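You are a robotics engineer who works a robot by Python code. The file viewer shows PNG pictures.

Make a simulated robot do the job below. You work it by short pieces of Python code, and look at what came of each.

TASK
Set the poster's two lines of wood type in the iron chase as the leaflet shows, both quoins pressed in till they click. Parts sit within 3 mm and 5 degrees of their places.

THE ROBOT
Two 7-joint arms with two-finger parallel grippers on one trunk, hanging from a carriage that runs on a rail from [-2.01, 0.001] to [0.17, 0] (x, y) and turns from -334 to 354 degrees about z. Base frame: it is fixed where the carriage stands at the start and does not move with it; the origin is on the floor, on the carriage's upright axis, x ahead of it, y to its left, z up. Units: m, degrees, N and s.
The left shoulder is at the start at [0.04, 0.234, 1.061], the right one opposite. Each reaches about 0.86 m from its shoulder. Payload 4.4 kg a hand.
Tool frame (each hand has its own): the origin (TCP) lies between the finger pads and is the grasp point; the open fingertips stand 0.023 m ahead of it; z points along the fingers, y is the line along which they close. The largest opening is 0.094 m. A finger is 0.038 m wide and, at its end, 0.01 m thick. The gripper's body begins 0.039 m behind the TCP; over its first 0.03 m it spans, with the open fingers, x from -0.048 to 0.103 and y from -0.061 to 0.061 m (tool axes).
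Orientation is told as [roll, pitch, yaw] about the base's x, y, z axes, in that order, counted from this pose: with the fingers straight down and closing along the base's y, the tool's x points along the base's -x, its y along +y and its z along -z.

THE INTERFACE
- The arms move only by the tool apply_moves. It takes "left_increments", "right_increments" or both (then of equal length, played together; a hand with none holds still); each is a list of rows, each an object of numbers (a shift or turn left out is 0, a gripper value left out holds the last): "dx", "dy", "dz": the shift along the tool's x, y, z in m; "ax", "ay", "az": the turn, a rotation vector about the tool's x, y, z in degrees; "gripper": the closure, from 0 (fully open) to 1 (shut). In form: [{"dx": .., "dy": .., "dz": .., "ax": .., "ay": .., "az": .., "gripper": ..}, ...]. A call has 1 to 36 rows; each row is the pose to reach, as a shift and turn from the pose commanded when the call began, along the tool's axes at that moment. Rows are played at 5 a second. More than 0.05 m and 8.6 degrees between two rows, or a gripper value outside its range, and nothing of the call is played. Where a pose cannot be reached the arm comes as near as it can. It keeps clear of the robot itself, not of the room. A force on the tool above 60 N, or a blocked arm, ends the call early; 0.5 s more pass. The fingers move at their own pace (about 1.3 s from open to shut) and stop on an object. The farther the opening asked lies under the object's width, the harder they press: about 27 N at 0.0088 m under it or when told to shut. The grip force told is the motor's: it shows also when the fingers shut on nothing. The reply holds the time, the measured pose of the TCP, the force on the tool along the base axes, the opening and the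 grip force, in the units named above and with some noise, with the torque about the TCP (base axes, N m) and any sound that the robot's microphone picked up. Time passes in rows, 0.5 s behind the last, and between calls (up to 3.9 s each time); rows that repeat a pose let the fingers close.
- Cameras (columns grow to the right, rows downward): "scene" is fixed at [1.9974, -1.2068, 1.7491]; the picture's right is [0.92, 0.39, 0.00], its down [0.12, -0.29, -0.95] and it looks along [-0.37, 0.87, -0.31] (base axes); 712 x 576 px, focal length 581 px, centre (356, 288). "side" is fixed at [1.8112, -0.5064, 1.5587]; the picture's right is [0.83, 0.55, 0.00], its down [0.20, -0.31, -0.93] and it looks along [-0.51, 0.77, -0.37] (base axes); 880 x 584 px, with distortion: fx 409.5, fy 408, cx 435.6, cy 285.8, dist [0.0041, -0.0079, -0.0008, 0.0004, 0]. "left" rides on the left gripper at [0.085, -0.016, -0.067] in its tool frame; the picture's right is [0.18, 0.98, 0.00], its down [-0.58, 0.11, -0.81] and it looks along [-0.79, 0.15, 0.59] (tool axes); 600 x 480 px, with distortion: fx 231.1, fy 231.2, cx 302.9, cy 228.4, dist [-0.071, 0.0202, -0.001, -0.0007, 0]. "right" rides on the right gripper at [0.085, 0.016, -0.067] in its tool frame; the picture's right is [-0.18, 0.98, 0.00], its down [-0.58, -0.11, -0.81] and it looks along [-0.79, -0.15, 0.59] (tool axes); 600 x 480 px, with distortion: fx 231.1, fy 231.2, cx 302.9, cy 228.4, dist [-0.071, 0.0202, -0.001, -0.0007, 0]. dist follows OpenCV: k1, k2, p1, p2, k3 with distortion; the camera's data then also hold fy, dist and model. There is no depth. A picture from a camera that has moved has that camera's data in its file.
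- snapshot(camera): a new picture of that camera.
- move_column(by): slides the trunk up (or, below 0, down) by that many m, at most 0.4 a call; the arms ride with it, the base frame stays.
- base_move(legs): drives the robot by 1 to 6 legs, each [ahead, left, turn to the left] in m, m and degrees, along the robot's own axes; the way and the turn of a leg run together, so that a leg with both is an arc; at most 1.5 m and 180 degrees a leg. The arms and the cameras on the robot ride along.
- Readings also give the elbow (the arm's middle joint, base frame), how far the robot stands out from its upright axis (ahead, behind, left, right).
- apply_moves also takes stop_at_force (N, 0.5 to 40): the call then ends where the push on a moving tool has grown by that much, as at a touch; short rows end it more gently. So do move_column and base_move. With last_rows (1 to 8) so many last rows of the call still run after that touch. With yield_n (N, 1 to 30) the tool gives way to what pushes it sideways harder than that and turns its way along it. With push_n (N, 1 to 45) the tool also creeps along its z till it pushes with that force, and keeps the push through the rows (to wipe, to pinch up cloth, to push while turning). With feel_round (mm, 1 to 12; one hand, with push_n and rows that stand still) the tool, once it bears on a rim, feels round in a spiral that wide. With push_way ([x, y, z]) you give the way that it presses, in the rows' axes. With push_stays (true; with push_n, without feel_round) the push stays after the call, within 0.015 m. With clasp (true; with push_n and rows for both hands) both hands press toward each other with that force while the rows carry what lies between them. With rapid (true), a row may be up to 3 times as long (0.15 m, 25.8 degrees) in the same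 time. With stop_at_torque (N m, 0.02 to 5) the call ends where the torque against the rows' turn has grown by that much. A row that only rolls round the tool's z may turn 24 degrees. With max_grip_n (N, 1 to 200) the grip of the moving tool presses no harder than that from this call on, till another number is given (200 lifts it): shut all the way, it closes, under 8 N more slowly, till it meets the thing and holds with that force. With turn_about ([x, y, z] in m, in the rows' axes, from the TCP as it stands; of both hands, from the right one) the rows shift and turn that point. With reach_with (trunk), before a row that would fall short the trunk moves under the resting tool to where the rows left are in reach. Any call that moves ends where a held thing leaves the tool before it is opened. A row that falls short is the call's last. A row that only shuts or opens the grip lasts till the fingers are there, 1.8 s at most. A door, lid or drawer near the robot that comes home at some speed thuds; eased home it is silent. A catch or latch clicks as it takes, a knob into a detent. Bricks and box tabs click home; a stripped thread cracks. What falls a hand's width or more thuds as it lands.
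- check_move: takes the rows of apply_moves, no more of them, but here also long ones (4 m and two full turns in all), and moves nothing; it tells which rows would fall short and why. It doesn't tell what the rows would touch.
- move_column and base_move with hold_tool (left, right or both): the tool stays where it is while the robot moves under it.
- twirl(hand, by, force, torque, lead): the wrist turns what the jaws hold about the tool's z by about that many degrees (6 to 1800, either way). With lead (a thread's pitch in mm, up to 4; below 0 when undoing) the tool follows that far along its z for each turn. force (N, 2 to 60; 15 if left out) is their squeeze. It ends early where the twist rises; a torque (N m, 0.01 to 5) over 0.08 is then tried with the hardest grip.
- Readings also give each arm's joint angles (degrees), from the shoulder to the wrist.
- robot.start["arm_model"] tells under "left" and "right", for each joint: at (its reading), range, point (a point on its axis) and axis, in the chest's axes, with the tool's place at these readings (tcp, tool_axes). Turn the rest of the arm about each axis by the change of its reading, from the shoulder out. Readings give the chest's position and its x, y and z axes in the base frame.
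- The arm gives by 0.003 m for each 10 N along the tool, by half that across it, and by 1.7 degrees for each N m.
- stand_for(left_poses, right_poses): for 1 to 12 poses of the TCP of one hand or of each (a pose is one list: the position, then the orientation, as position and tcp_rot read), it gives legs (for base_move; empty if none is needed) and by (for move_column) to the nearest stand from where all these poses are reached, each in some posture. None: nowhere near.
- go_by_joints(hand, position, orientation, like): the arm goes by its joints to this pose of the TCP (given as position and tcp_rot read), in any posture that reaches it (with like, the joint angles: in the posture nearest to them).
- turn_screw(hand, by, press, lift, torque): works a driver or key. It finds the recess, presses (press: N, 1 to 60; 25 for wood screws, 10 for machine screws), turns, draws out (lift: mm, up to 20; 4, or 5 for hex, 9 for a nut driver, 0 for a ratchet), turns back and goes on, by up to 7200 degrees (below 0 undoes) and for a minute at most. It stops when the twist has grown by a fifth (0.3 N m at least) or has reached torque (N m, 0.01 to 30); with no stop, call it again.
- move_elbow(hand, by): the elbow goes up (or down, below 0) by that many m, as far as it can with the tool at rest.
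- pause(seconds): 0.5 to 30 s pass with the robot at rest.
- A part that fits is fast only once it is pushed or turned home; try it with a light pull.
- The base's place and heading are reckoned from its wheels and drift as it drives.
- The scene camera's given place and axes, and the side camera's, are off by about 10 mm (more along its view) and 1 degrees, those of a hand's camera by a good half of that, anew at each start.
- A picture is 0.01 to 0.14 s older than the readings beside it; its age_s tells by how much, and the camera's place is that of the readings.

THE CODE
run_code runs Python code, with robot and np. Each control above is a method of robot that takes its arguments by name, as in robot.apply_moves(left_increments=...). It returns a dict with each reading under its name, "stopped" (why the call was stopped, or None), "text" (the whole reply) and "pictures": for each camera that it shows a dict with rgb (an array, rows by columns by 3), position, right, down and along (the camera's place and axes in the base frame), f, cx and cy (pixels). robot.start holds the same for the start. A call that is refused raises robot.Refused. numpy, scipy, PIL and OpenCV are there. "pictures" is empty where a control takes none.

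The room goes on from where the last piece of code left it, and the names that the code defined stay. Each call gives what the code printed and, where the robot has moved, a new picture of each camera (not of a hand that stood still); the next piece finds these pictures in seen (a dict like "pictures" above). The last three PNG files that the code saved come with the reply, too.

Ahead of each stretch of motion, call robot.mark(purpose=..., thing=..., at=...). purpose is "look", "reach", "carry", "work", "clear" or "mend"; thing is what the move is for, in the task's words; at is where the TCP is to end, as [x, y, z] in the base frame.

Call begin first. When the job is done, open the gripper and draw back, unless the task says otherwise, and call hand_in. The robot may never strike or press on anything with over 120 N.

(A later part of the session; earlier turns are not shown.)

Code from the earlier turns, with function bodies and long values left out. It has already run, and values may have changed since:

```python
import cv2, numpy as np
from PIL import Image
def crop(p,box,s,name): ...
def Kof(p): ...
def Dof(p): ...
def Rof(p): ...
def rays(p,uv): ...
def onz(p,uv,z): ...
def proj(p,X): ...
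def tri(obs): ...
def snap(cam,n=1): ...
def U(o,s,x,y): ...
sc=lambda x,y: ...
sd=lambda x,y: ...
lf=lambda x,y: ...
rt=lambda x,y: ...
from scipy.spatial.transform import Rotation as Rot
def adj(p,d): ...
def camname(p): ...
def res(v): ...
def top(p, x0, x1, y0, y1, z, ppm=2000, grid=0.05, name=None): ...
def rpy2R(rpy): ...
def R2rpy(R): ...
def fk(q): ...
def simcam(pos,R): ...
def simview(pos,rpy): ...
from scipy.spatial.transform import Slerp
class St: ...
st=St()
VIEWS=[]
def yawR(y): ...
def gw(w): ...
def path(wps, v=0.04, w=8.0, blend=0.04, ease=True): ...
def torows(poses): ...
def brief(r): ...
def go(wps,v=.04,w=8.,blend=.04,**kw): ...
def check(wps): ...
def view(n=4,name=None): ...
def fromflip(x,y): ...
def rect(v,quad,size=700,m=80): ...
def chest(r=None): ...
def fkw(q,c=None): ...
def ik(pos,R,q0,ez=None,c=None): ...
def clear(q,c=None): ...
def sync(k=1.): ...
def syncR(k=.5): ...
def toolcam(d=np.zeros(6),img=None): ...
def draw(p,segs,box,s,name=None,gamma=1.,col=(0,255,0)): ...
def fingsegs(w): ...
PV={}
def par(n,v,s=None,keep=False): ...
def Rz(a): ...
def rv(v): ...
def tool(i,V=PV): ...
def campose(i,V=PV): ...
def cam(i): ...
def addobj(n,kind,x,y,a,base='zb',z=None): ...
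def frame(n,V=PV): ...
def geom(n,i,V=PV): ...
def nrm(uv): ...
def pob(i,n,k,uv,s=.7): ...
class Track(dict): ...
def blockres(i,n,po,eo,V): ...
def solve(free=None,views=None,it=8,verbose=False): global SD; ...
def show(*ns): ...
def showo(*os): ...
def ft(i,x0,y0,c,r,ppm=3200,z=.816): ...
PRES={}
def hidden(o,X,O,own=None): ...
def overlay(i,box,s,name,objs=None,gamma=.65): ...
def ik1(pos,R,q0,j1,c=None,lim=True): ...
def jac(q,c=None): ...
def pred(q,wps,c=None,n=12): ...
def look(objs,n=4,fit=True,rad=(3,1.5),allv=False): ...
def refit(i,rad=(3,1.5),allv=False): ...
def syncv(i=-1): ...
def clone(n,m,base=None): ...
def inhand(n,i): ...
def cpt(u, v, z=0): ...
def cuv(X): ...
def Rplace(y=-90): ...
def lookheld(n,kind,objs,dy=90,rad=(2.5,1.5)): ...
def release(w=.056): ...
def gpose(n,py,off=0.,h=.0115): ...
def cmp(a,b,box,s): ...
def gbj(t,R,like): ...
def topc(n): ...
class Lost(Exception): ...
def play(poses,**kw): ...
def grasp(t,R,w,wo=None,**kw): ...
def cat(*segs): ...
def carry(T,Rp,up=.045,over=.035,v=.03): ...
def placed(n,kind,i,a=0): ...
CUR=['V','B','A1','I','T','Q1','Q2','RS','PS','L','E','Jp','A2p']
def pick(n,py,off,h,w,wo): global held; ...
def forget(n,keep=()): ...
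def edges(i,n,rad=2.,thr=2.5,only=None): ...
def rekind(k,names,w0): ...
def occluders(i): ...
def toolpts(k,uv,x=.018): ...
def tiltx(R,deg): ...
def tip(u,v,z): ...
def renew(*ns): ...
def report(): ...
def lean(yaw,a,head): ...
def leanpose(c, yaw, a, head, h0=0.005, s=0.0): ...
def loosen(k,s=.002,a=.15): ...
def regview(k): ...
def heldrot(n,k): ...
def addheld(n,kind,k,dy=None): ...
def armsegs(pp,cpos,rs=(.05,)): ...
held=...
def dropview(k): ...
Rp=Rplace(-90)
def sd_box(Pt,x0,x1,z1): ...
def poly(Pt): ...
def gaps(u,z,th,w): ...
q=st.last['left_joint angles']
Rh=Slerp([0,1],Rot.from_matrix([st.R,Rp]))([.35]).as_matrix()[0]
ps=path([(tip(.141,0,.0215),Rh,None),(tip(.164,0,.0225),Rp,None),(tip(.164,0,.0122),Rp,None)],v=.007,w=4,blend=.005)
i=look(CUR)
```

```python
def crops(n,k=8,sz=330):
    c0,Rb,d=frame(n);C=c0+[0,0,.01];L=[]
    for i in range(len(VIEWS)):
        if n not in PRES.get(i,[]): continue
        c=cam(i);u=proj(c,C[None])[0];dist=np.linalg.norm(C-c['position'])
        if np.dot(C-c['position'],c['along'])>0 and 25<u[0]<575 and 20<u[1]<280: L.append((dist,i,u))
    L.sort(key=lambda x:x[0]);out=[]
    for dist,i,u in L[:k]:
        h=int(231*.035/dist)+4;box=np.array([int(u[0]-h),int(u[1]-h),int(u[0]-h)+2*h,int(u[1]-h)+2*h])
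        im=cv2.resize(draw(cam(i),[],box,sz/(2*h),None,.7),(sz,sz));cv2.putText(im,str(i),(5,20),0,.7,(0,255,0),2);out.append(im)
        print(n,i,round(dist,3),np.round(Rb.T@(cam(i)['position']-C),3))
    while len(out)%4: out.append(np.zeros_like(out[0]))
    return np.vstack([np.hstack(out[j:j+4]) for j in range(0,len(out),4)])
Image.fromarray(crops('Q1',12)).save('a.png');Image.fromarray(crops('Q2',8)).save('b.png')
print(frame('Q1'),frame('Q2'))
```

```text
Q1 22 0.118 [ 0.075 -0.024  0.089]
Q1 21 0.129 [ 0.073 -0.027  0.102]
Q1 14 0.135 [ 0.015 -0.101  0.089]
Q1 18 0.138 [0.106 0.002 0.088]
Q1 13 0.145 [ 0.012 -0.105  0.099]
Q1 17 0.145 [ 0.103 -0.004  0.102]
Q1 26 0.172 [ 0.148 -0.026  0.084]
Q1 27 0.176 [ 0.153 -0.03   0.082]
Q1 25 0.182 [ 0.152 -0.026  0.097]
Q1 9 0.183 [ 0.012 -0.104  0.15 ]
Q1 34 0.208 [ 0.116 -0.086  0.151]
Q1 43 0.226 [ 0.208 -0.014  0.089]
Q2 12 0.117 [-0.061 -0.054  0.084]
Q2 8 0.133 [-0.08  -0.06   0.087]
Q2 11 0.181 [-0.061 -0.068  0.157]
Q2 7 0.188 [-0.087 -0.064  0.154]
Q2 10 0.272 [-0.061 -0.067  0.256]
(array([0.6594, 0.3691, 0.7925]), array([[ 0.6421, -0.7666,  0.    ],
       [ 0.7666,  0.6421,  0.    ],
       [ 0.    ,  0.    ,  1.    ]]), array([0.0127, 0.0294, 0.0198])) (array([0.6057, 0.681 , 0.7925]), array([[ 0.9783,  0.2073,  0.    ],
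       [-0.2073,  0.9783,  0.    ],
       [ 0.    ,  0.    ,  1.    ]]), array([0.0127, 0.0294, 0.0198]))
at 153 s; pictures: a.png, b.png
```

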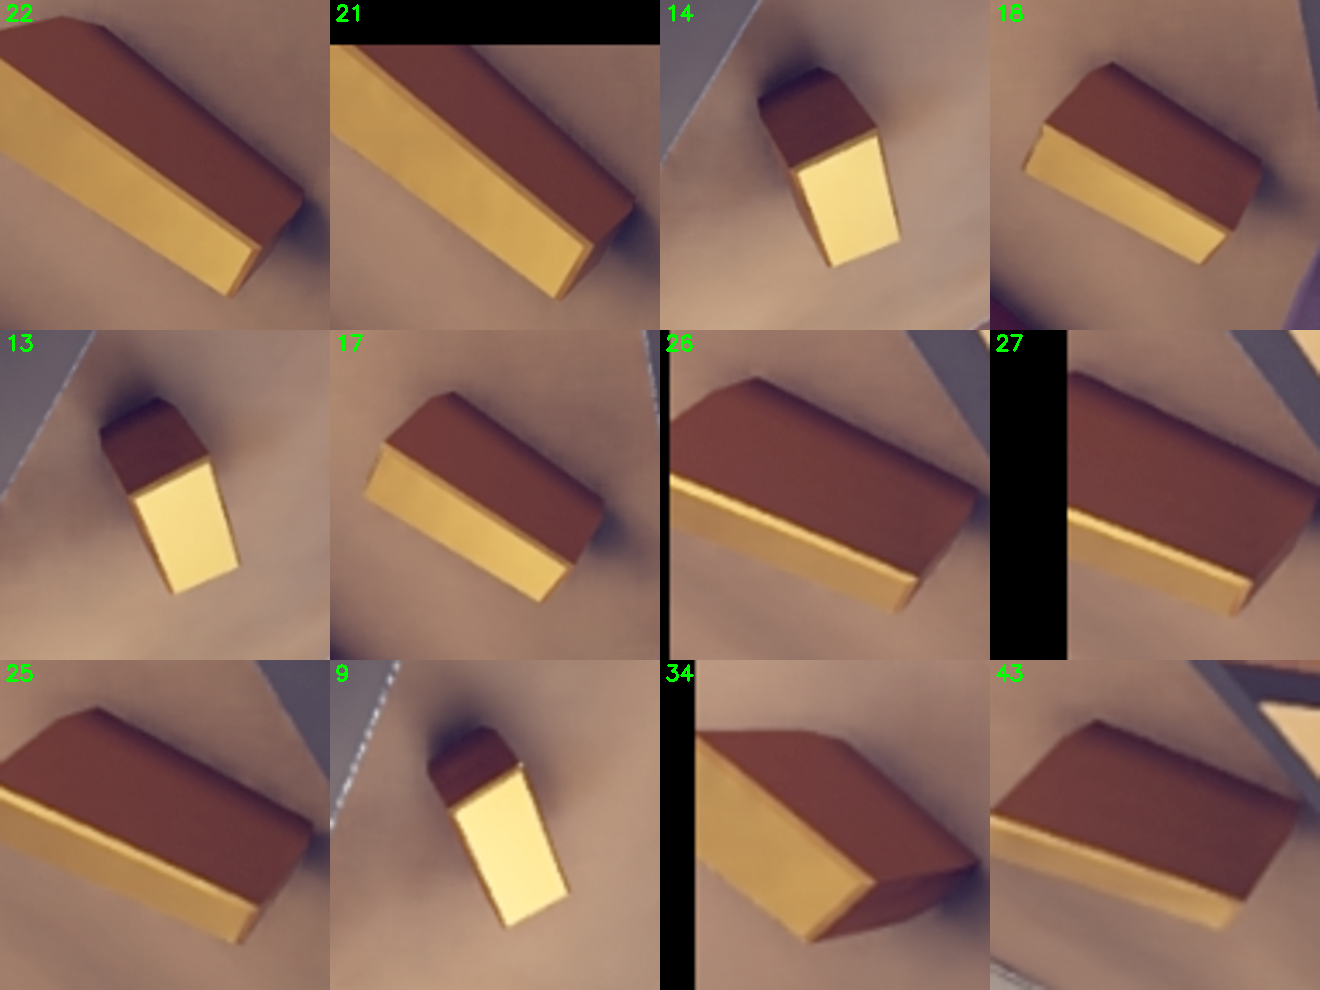

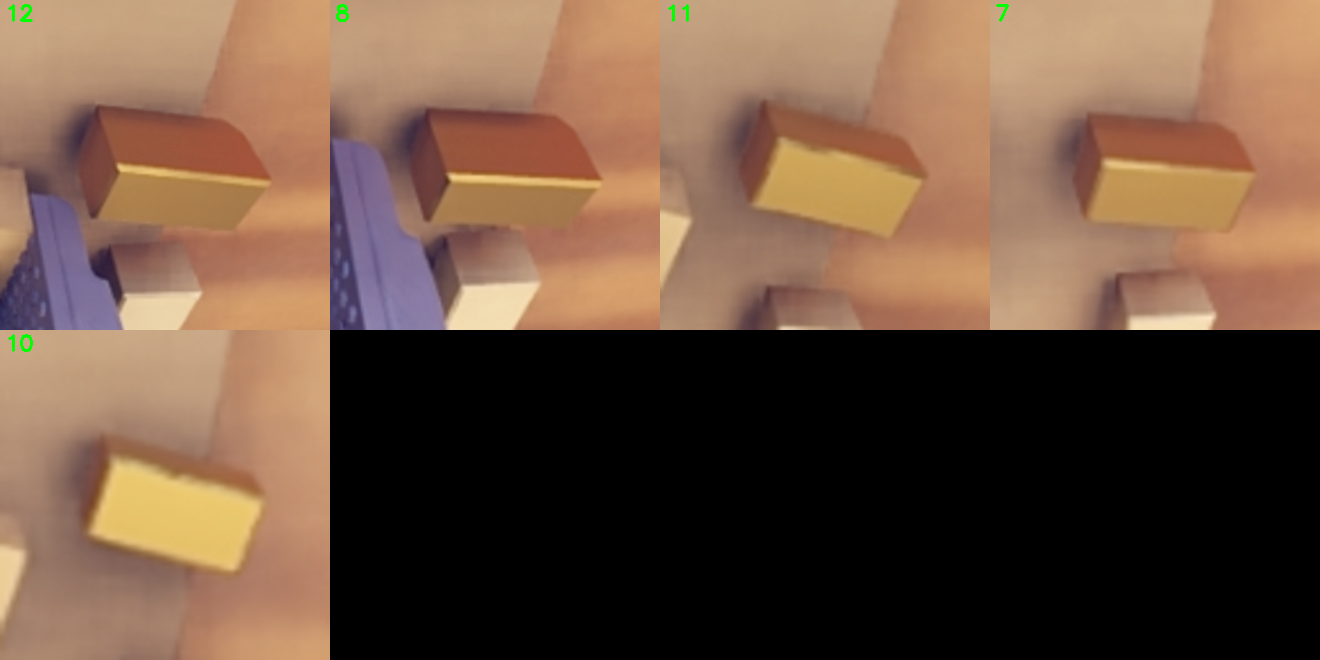

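```python
ims=[]
for i in (0,1,10):
    c=cam(i);t,R=tool(i);w=VIEWS[i]['w']
    xs=np.arange(-.035,.035,.000125);zs=np.arange(-.03,.035,.000125)
    X,Z=np.meshgrid(xs,zs)
    P_=t+np.c_[X.ravel(),np.full(X.size,w/2),Z.ravel()]@R.T
    uv=proj(c,P_).astype(np.float32)
    im=cv2.remap(c['rgb'],uv[:,0].reshape(X.shape),uv[:,1].reshape(X.shape),cv2.INTER_CUBIC)
    im=(255*(im/255.)**.6).astype(np.uint8)
    for x in np.arange(-.03,.031,.01):
        for z in np.arange(-.027,.034,.01):
            cv2.drawMarker(im,(int((x+.035)*8000),int((z+.03)*8000)),(0,255,255),cv2.MARKER_CROSS,8,1)
    ims.append(im)
Image.fromarray(np.hstack(ims)).save('a.png')
```

```text
at 153 s; pictures: a.png
```

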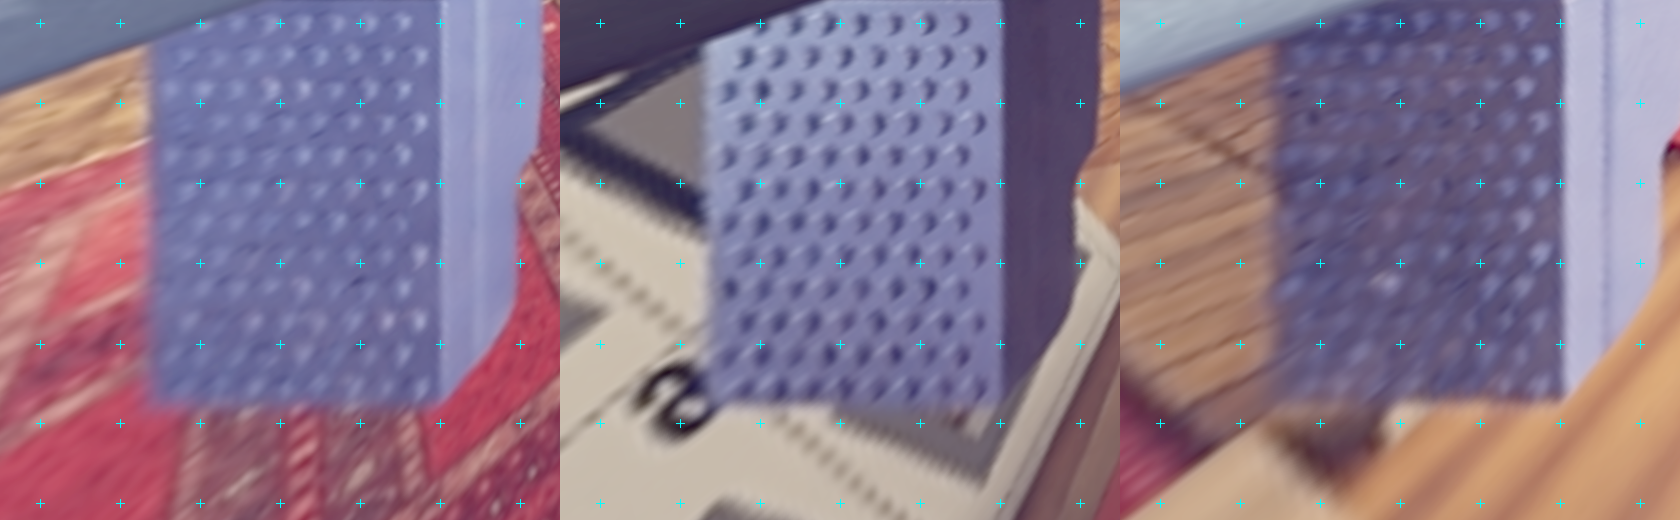

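```python
print({k:round(PV[k],4) for k in ['bw','Li','Wi','ny','nw','nd','zc','zbed','zb','cx','cy','ca']})
def qpose(n,py,ox=.0125,h=.0118):
    c,Rb,d=frame(n);R=yawR(np.degrees(PV[n+'.a'])+py)
    return c+[0,0,h+.023]-R[:,0]*ox,R
t1,R1=qpose('Q1',-180)
print(t1,R2rpy(R1))
for w in (.040,.044):
    print(w,[np.round(cuv(t1+R1@[x,y,.023])*1000,1).tolist() for x in(-.019,.019) for y in(-w/2-.0104,w/2+.0104)])
Rq=Rplace(0)
q=st.last['left_joint angles']
T1=cpt(.139,-.036,0)-Rq@[.0125,0,.0348];T2=cpt(.139,.036,0)-Rq@[.0125,0,.0348]
t2,R2=qpose('Q2',0)
print(T1,T2,t2)
wp=[(t1+[0,0,.04],R1),(t1,R1),(t1+[0,0,.045],R1),(T1+[0,0,.04],Rq),(T1,Rq),(T1+[0,0,.04],Rq),(t2+[0,0,.04],R2),(t2,R2),(t2+[0,0,.045],R2),(T2+[0,0,.04],Rq),(T2,Rq)]
for w_ in wp:
    q,mc=pred(q,[w_]);print(q,mc)
```

```text
{'bw': np.float64(0.0178), 'Li': np.float64(0.1417), 'Wi': np.float64(0.1456), 'ny': np.float64(0.036), 'nw': np.float64(0.0309), 'nd': np.float64(0.0039), 'zc': np.float64(0.8047), 'zbed': np.float64(0.7954), 'zb': np.float64(0.7925), 'cx': np.float64(0.7806), 'cy': np.float64(0.3803), 'ca': np.float64(-0.0005)}
[0.6513 0.3596 0.8273] [   0.        0.     -129.9467]
0.04 [[-93.8, -15.8, 8.9], [-47.2, -54.8, 8.9], [-69.5, 13.3, 8.9], [-22.8, -25.7, 8.9]]
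0.044 [[-95.4, -14.5, 8.9], [-45.7, -56.1, 8.9], [-71.0, 14.6, 8.9], [-21.3, -27.0, 8.9]]
[0.8612 0.3442 0.8302] [0.8612 0.4162 0.8302] [0.618  0.6784 0.8273]
[ 45.4 115.5 -86.9 123.4  84.3 -48.6 -84.2] [0.1073 0.186  0.1355]
[ 44.3 110.9 -91.2 120.5  79.5 -44.1 -80.9] [0.1281 0.1803 0.1168]
[ 45.6 116.  -86.3 123.7  84.9 -49.1 -84.6] [0.1283 0.1806 0.1181]
[ 51.6  89.8 -71.6  82.7  92.5 -70.2  27.6] [0.1066 0.1919 0.1532]
[ 49.   87.2 -74.   79.9  92.7 -65.1  26.9] [0.1027 0.2076 0.3209]
[ 51.6  89.8 -71.6  82.7  92.5 -70.2  27.6] [0.1031 0.2076 0.3213]
[  61.4  121.6 -114.1   74.7  124.3  -50.3  -39.8] [0.1113 0.1439 0.157 ]
[  66.2  118.  -121.8   71.7  125.8  -46.8  -41.1] [0.1286 0.1275 0.1478]
[  60.9  122.  -113.2   75.   124.2  -50.8  -39.7] [0.1288 0.129  0.1487]
[ 46.9  93.  -71.1  75.1  98.7 -67.3  15.8] [0.1099 0.1568 0.1624]
[ 44.6  90.1 -73.7  72.1  99.8 -62.5  14.8] [0.1056 0.2032 0.3237]
at 153 s; pictures: none, as the robot has not moved
```

```python
syncv()
st.thing='first quoin'
robot.mark(purpose='reach',thing='first quoin',at=t1.tolist())
ps=cat(([(st.p+[.003,0,.010],None,None)],dict(v=.008)),([(st.p+[.002,0,.042],None,None),(t1+[0,0,.048],R1,gw(.042)),(t1+[0,0,.016],None,None)],dict(v=.03,blend=.02)))
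r=play(ps)
i=look(CUR,fit=False);loosen(i);refit(i,(4,2.5,1.5))
showo('Q1');report()
overlay(i,np.array([0,0,600,400]),2.2,'a.png')
```

```text
t 156.4 pos [0.6505, 0.3589, 0.8425] rot [0.4, -0.1, -130.2] F [-0.2, -0.4, 0.0] T [-0.03, 0.0, 0.0] w 0.0419 0.1
   q [49.9, 113.0, -93.1, 121.7, 80.9, -47.4, -83.2] elbow [0.4634, 0.5128, 1.2276] chest [0.1666, 0.0014, 1.1535] stopped None
   >> left joints allow a turn about the tool's z of: [90.0, -260.0]
   cmd [0.6513 0.3596 0.8433] [   0.        0.     -129.9467]
view 53
tool [0.6508 0.3603 0.8432] [   0.3389   -0.2876 -130.0944] camderived [0.6499 0.3591 0.844 ] read [0.6505 0.3589 0.8425] cmd [0.6513 0.3596 0.8433]
Q1.x=659.4(0.1) Q1.y=369.1(0.1) Q1.a=50.1(0.1)
Jp+ [24.8 57.6  0. ] -0.0
A2p+ [25.  23.3  0. ] 0.2
Vp+ [ 25.  -14.6   0. ] 0.1
A1p+ [ 25.1 -53.1   0. ] 0.1
RSp [56.  -0.3  0. ] 0.1
Lp++ [ 87.  -24.3   0. ] 0.1
A3p++ [87.1 12.7  0. ] -0.2
Ip++ [ 87.1 -57.4   0. ] 0.4
Bp+ [87.2 50.2  0. ] -1.1
PSp+ [121.8   0.5   0. ] -0.1
at 156 s; pictures: scene, left, side, a.png
```

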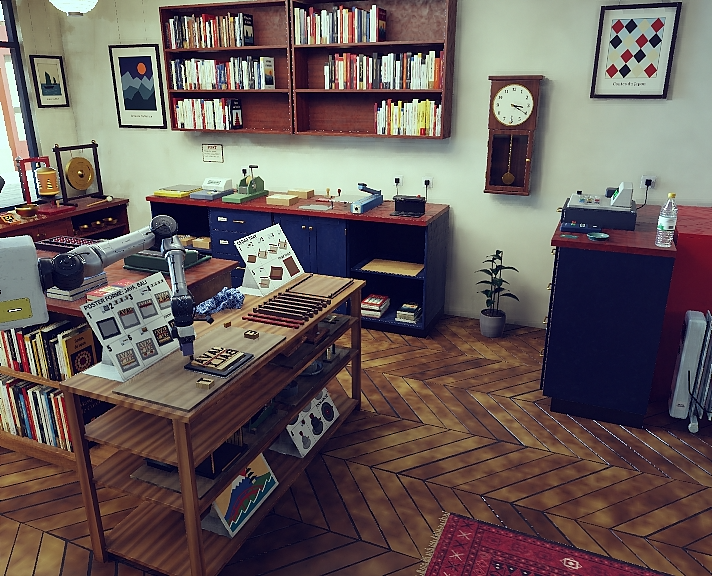

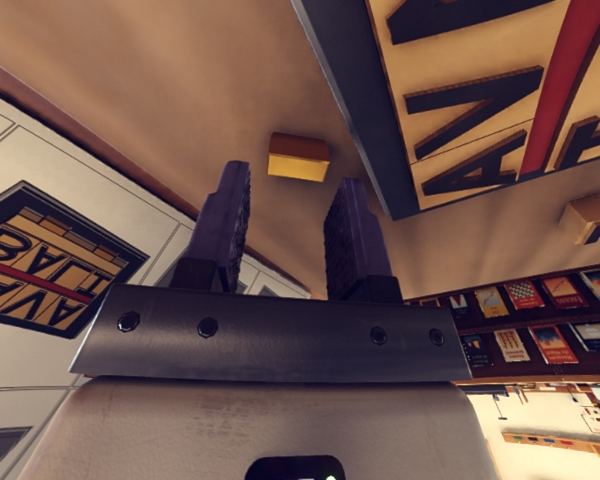

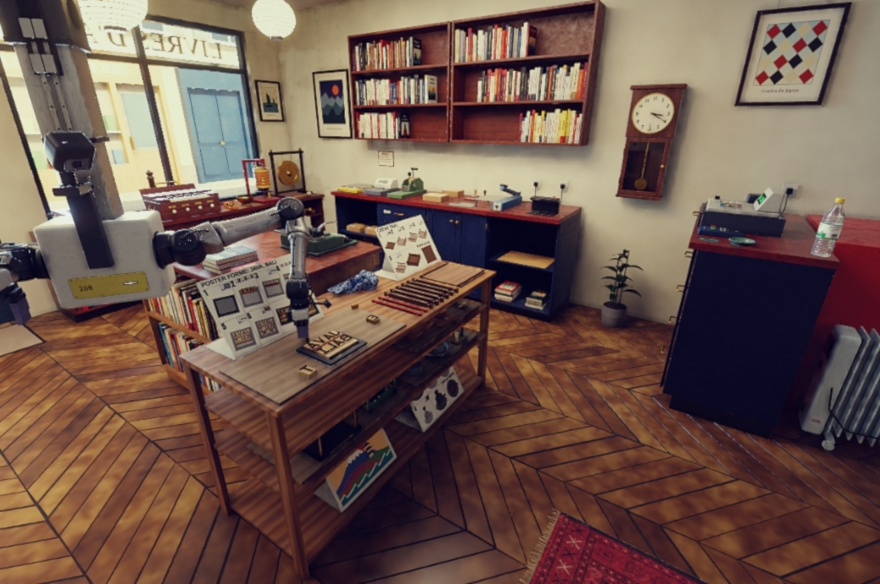

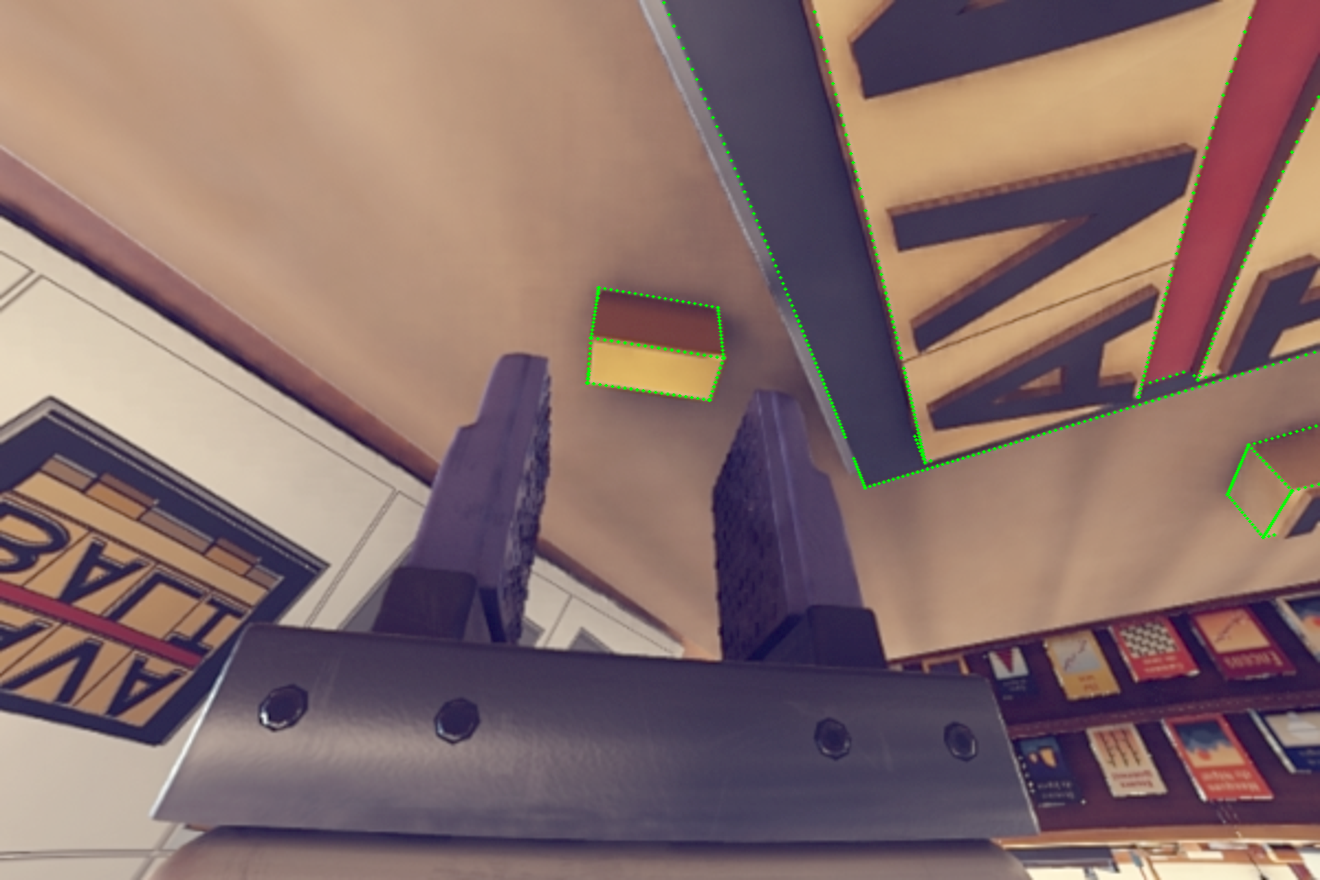

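```python
p=snap('left',10)
c=cam(53);c=dict(c);c['rgb']=p['rgb']
# virtual pinhole view toward the panel, upright
def virt(c,uv,fov,n=1000,up=np.array([0,0,1.])):
    x=cv2.undistortPoints(np.array([[uv]],float),np.array([[c['f'],0,c['cx']],[0,c['fy'],c['cy']],[0,0,1]]),np.array(c['dist']))[0,0]
    a=np.array(c['along'])+x[0]*np.array(c['right'])+x[1]*np.array(c['down']);a/=np.linalg.norm(a)
    r_=np.cross(a,up);r_/=np.linalg.norm(r_);d=np.cross(a,r_);s=np.linspace(-1,1,n)*np.tan(np.radians(fov/2));X,Y=np.meshgrid(s,s)
    P_=np.array(c['position'])+a+X.reshape(-1,1)*r_+Y.reshape(-1,1)*d;u=proj(c,P_).astype(np.float32)
    return cv2.remap(c['rgb'],u[:,0].reshape(n,n),u[:,1].reshape(n,n),cv2.INTER_CUBIC)
im=virt(c,(62,260),36);Image.fromarray((255*(im/255.)**.7).astype(np.uint8)).save('a.png')
```

```text
at 156 s; pictures: a.png
```

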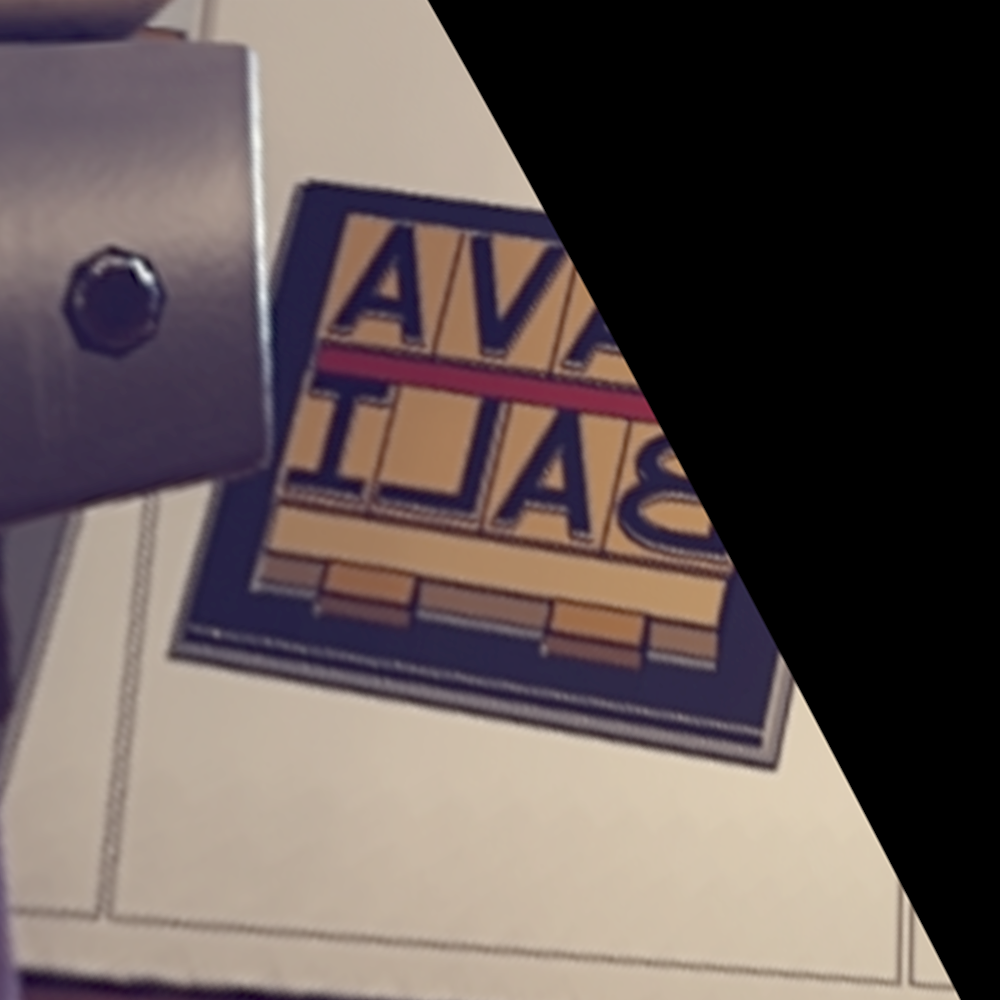

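```python
print(PV['fx'],PV['fz'],PV['fw'])
def pickq(n,py,ox=.0125,h=.0118):
    global held
    syncv();t,R=qpose(n,py,ox,h)
    ps=path([(t,R,None)],v=.008);ps.append((t,R,gw(.009)))
    r=play(ps)
    CUR.remove(n);clone(n,n+'g');k=look(CUR+[n+'g'],rad=(2.5,1.5));showo(n,n+'g');held=inhand(n+'g',k)
    return k
k=pickq('Q1',-180)
Hm=Rq.T@Rz(PV['ca'])
overlay(k,np.array([200,100,400,260]),6,'a.png')
```

```text
0.01815936633866096 0.022906746179463616 0.0010586916725643834
t 158.3 pos [0.6508, 0.3599, 0.8277] rot [0.0, 0.2, -130.0] F [0.5, -0.8, 0.3] T [0.02, -0.01, -0.01] w 0.0293 26.8
   q [50.5, 111.2, -95.3, 120.5, 78.9, -46.7, -81.7] elbow [0.4724, 0.5131, 1.2151] chest [0.1666, 0.0014, 1.1527] stopped None
   >> left joints allow a turn about the tool's z of: [90.0, -250.0]
   cmd [0.6513 0.3595 0.8273] [   0.        0.     -129.9494]
view 54
tool [0.6512 0.3595 0.8268] [  -0.1394    0.3708 -130.0165] camderived [0.6519 0.36   0.8273] read [0.6508 0.3599 0.8277] cmd [0.6513 0.3595 0.8273]
Q1.x=659.4(0.1) Q1.y=369.1(0.1) Q1.a=50.1(0.1)
Q1g.x=659.6(0.2) Q1g.y=369.1(0.3) Q1g.a=50.2(0.5)
in hand [0.0126 0.0004 0.0344] 180.19838621234737
at 158 s; pictures: scene, left, side, a.png
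```

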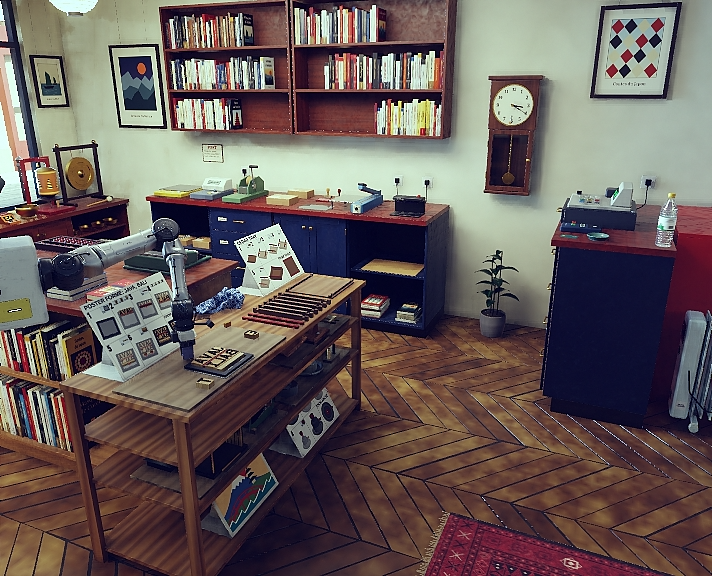

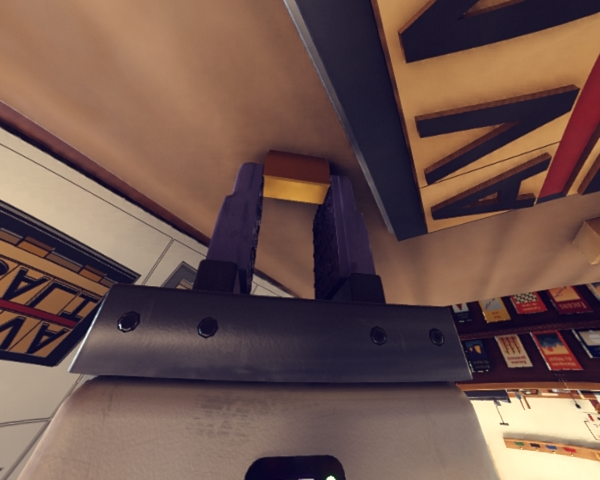

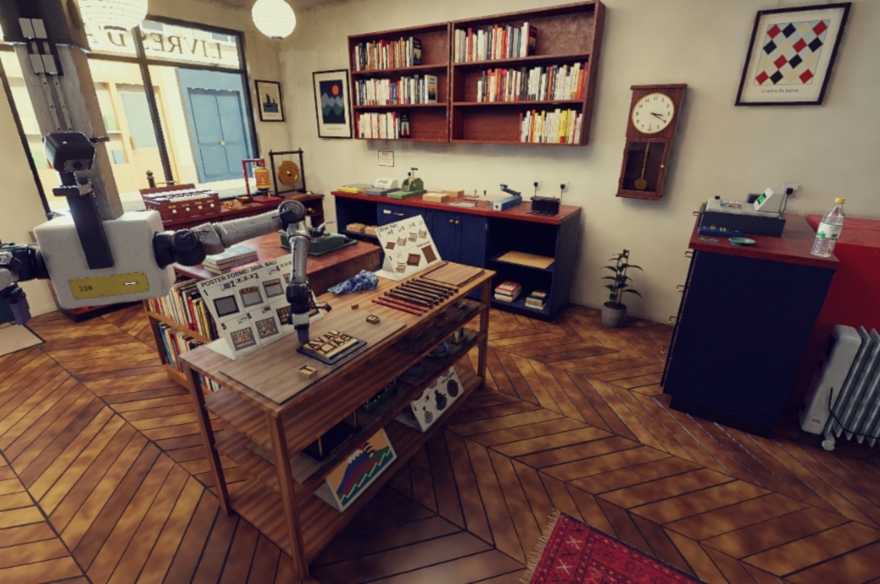

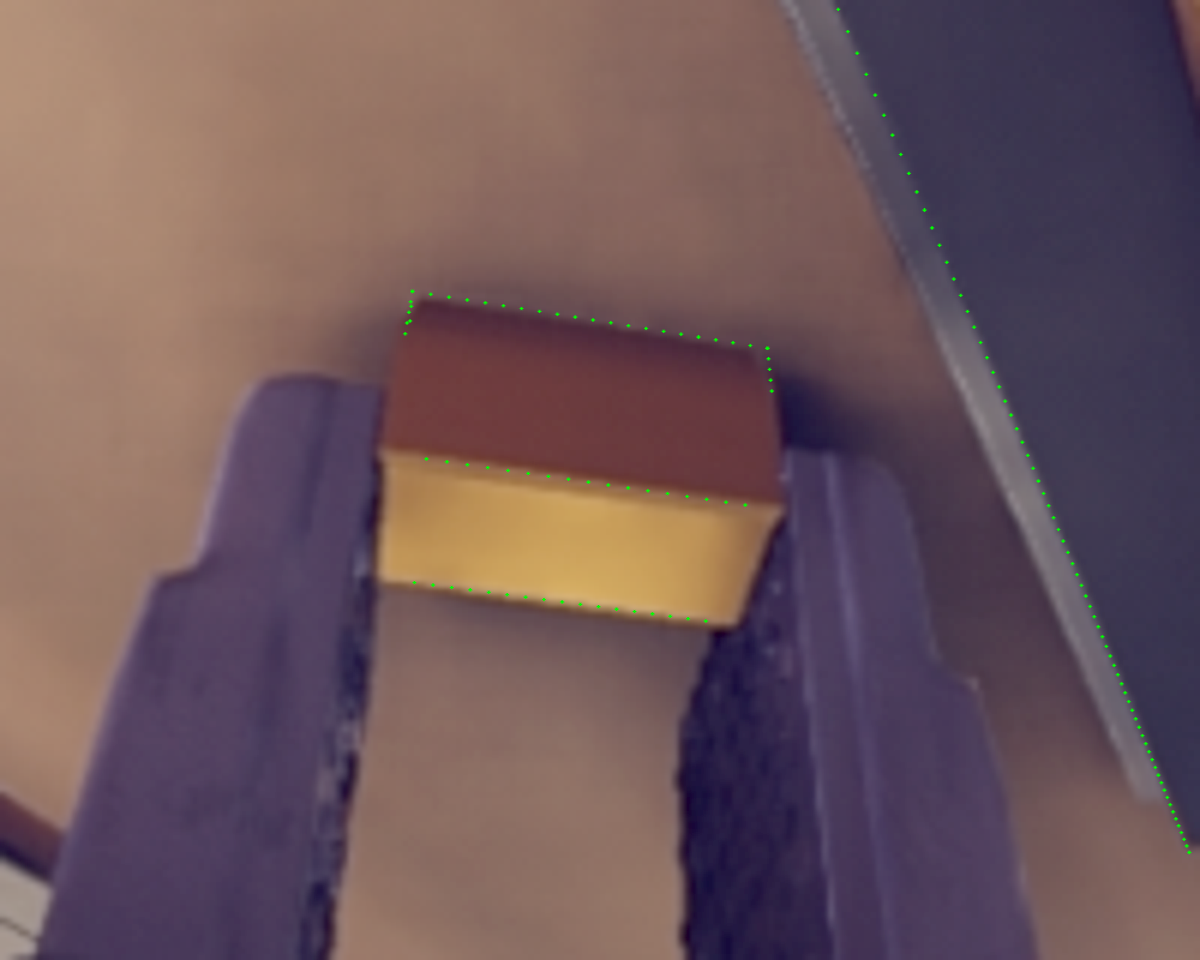

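```python
syncv()
T=cpt(.1388,-.036,0)-Rq@held
robot.mark(purpose='carry',thing='first quoin',at=T.tolist())
ps=cat(([(st.p+[0,0,.006],None,None)],dict(v=.006)),([(st.p+[0,0,.02],None,None)],dict(v=.015)),([(st.p+[0,0,.05],None,None),(T+[0,0,.05],Rq,None),(T+[0,0,.0215],None,None)],dict(v=.025,blend=.02)))
print(len(ps))
r=play(ps)
i=lookheld('h','q',CUR,rad=(4,2.5,1.5))
overlay(i,np.array([0,0,600,300]),2.4,'a.png')
```

```text
22
t 163.2 pos [0.86, 0.3452, 0.8517] rot [-0.3, 0.2, 0.2] F [-0.2, -0.2, -0.5] T [-0.02, -0.03, 0.0] w 0.0293 27.1
   q [52.0, 88.8, -74.3, 81.2, 93.2, -67.7, 26.9] elbow [0.5748, 0.4561, 1.1345] chest [0.1664, 0.0014, 1.1526] stopped None
   >> left joints allow a turn about the tool's z of: [200.0, -140.0]
   cmd [0.861  0.3442 0.8513] [ 0.      0.     -0.0281]
view 55
tool [0.8614 0.3458 0.851 ] [-0.4873  0.109   0.0666] err [ 0.3636  1.6203 -0.2705] held uvz [139.0987 -34.6967  21.2424]
at 163 s; pictures: scene, left, side, a.png
```

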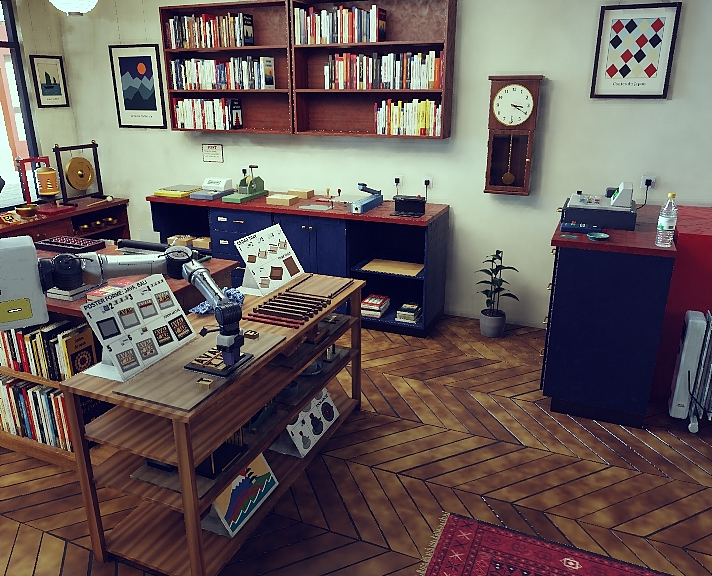

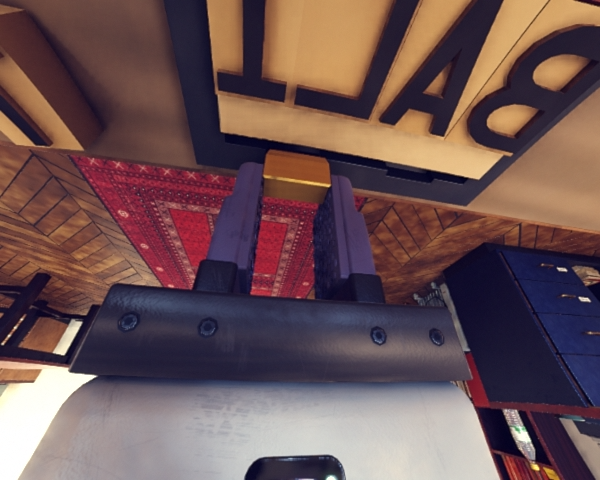

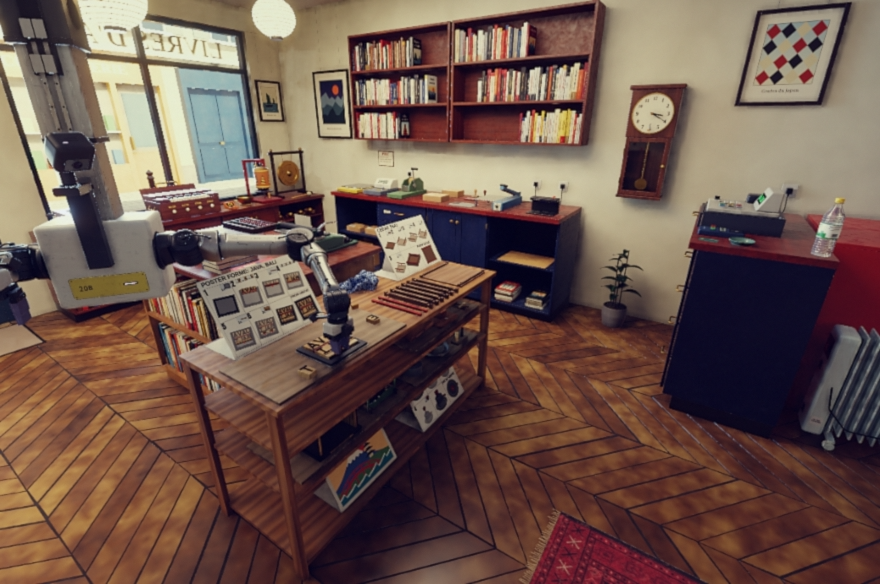

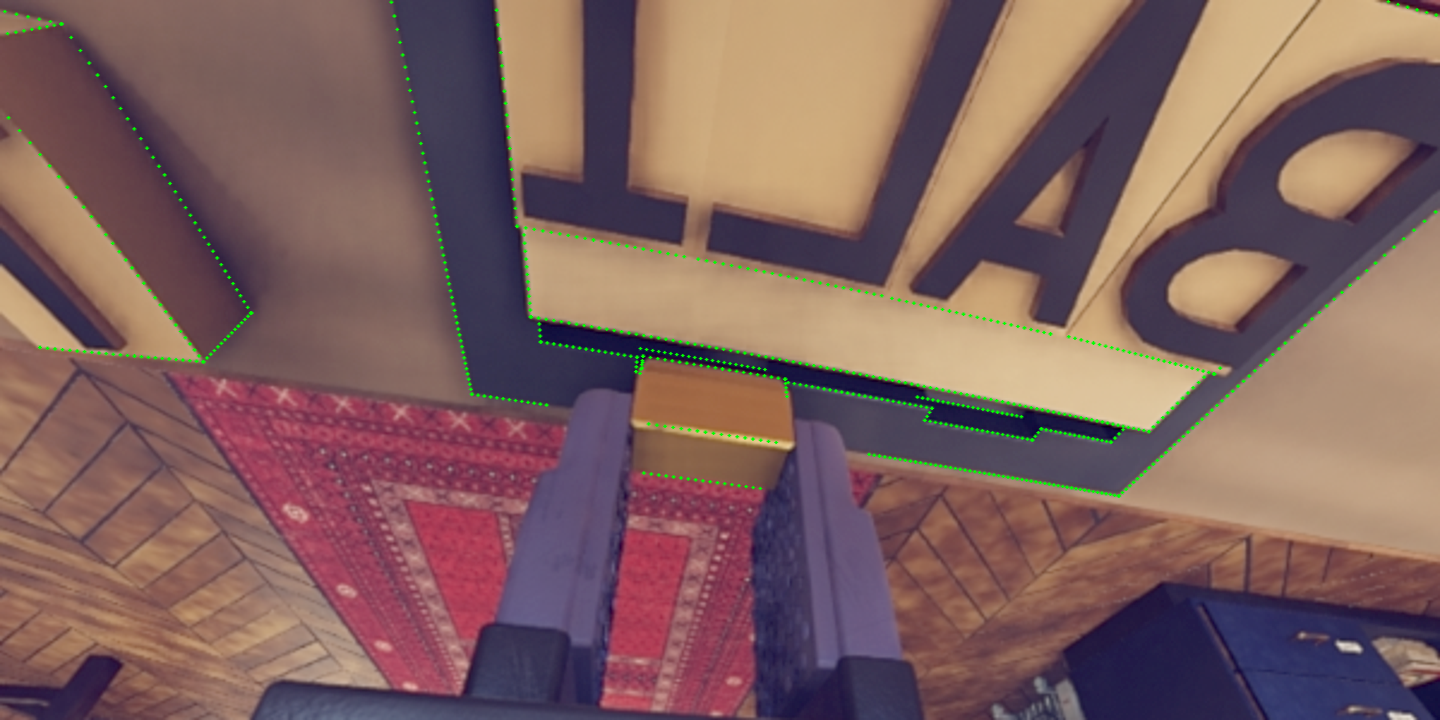

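```python
def rect(i,z,u0,u1,v0,v1,ppm=16000,gamma=.6,marks=()):
    c=cam(i);us=np.arange(u0,u1,1/ppm);vs=np.arange(v0,v1,1/ppm);V_,U_=np.meshgrid(vs,us)
    P_=cpt(0,0,z)+np.c_[U_.ravel(),V_.ravel(),np.zeros(U_.size)]@Rz(PV['ca']).T
    uv=proj(c,P_).astype(np.float32)
    im=cv2.remap(VIEWS[i]['rgbf'].astype(np.float32),uv[:,0].reshape(U_.shape),uv[:,1].reshape(U_.shape),cv2.INTER_CUBIC)
    im=(255*(np.clip(im,0,255)/255.)**gamma).astype(np.uint8)
    for u,v in marks: cv2.drawMarker(im,(int(round((v-v0)*ppm)),int(round((u-u0)*ppm))),(0,255,0),cv2.MARKER_CROSS,14,1)
    return im
def qtop(i,v0):
    t,R=tool(i);ct=cuv(t+R@(held-[0,0,.0198]));print('top centre',ct*1000)
    return rect(i,ct[2],.122,.156,v0-.03,v0+.03,marks=[(ct[0]+a*.0065,ct[1]+b*.015) for a in(-1,1) for b in(-1,1)])
a=qtop(55,-.036)
b=rect(55,.0093,.122,.156,-.066,-.006,gamma=.4,marks=[(u,-.036+b*.0155) for u in(.1417,.1456) for b in(-1,1)])
c_=rect(55,.0093,.122,.156,.006,.066,gamma=.4,marks=[(u,.036+b*.0155) for u in(.1417,.1456) for b in(-1,1)])
Image.fromarray(np.vstack([a[:,:960],b[:,:960],c_[:,:960]])).save('a.png')
```

```text
top centre [139.1361 -34.5283  41.0417]
at 163 s; pictures: a.png
```

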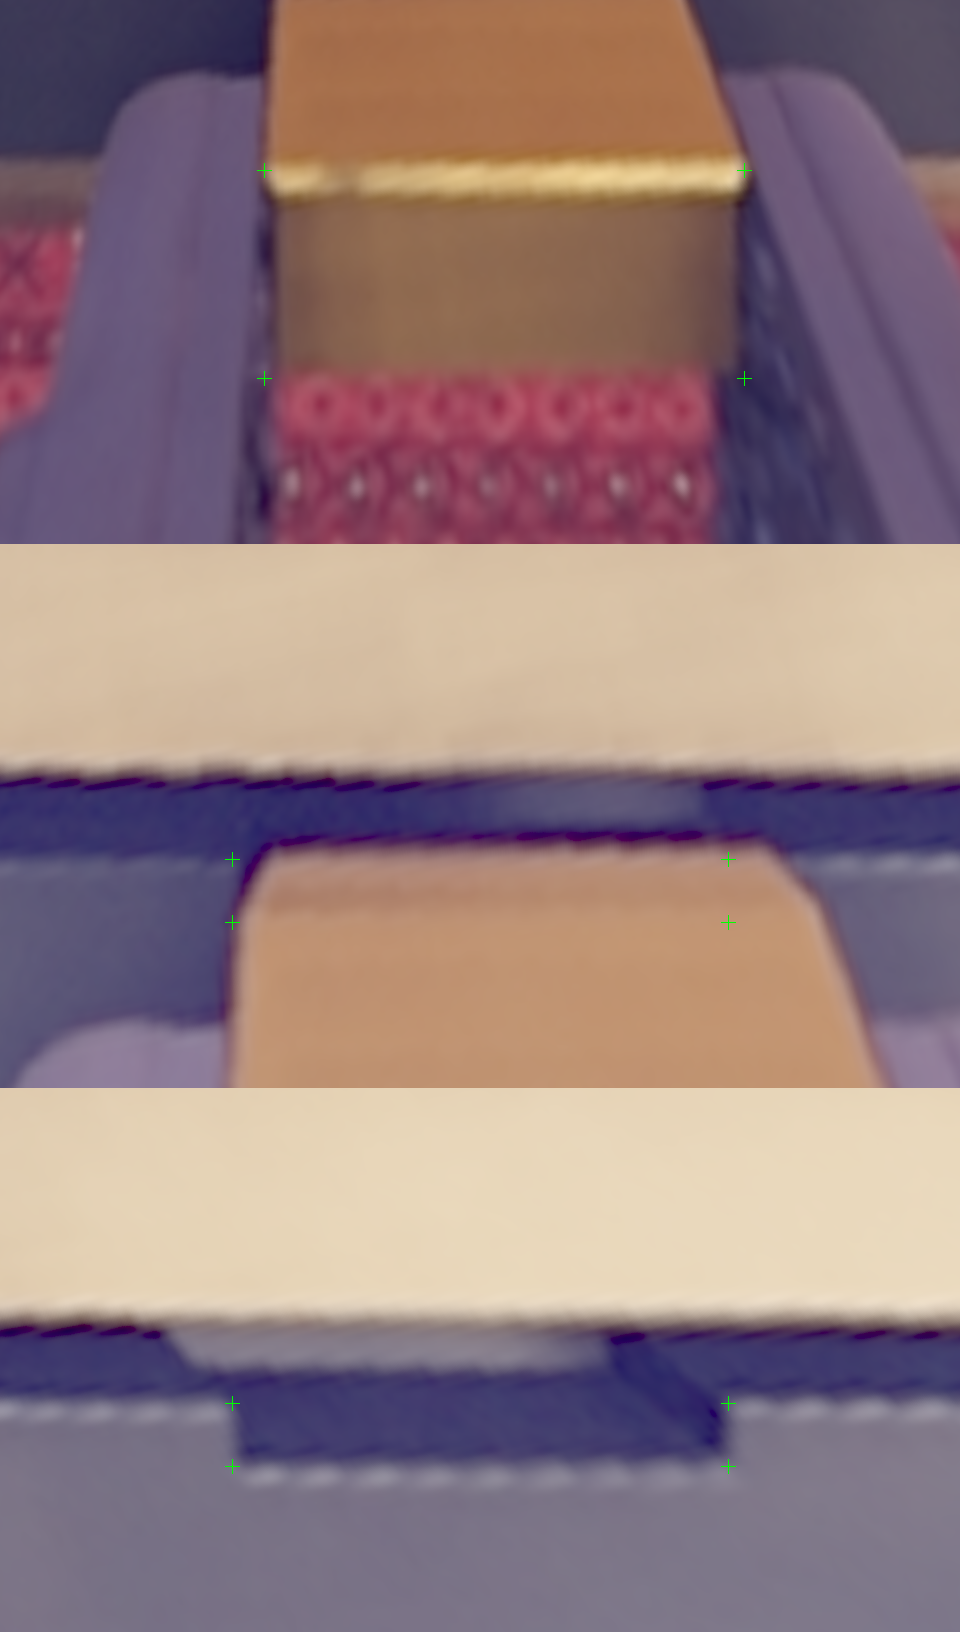

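```python
syncv()
held[1]=.0001
T=cpt(.1384,-.036,0)-Rq@held
robot.mark(purpose='carry',thing='first quoin',at=T.tolist())
ps=cat(([(T+[0,0,.018],Rq,None),(T+[0,0,.010],Rq,None)],dict(v=.003,blend=.002,ease=False)),([(T+[0,0,-.0005],Rq,None)],dict(v=.0015,ease=False)))
r=play(ps,stop_at_force=6)
i=lookheld('h','q',CUR,rad=(2.5,1.5))
overlay(i,np.array([150,50,500,260]),4,'a.png')
```

```text
t 165.8 pos [0.8603, 0.3428, 0.8305] rot [0.0, 0.3, 0.2] F [-0.5, 0.6, 2.1] T [-0.05, 0.02, -0.01] w 0.0293 27.5
   q [50.3, 87.3, -75.2, 79.8, 92.9, -65.5, 27.0] elbow [0.5837, 0.448, 1.1277] chest [0.1667, 0.0015, 1.1526] stopped None
   >> left joints allow a turn about the tool's z of: [200.0, -140.0]
   >> heard: snap
   cmd [0.8606 0.3441 0.8293] [ 0.      0.     -0.0281]
view 56
tool [0.8615 0.3442 0.8302] [-0.0872  0.1332  0.0614] err [0.8292 0.0562 0.9066] held uvz [139.1555 -36.03     0.4324]
at 166 s; pictures: scene, left, side, a.png
```

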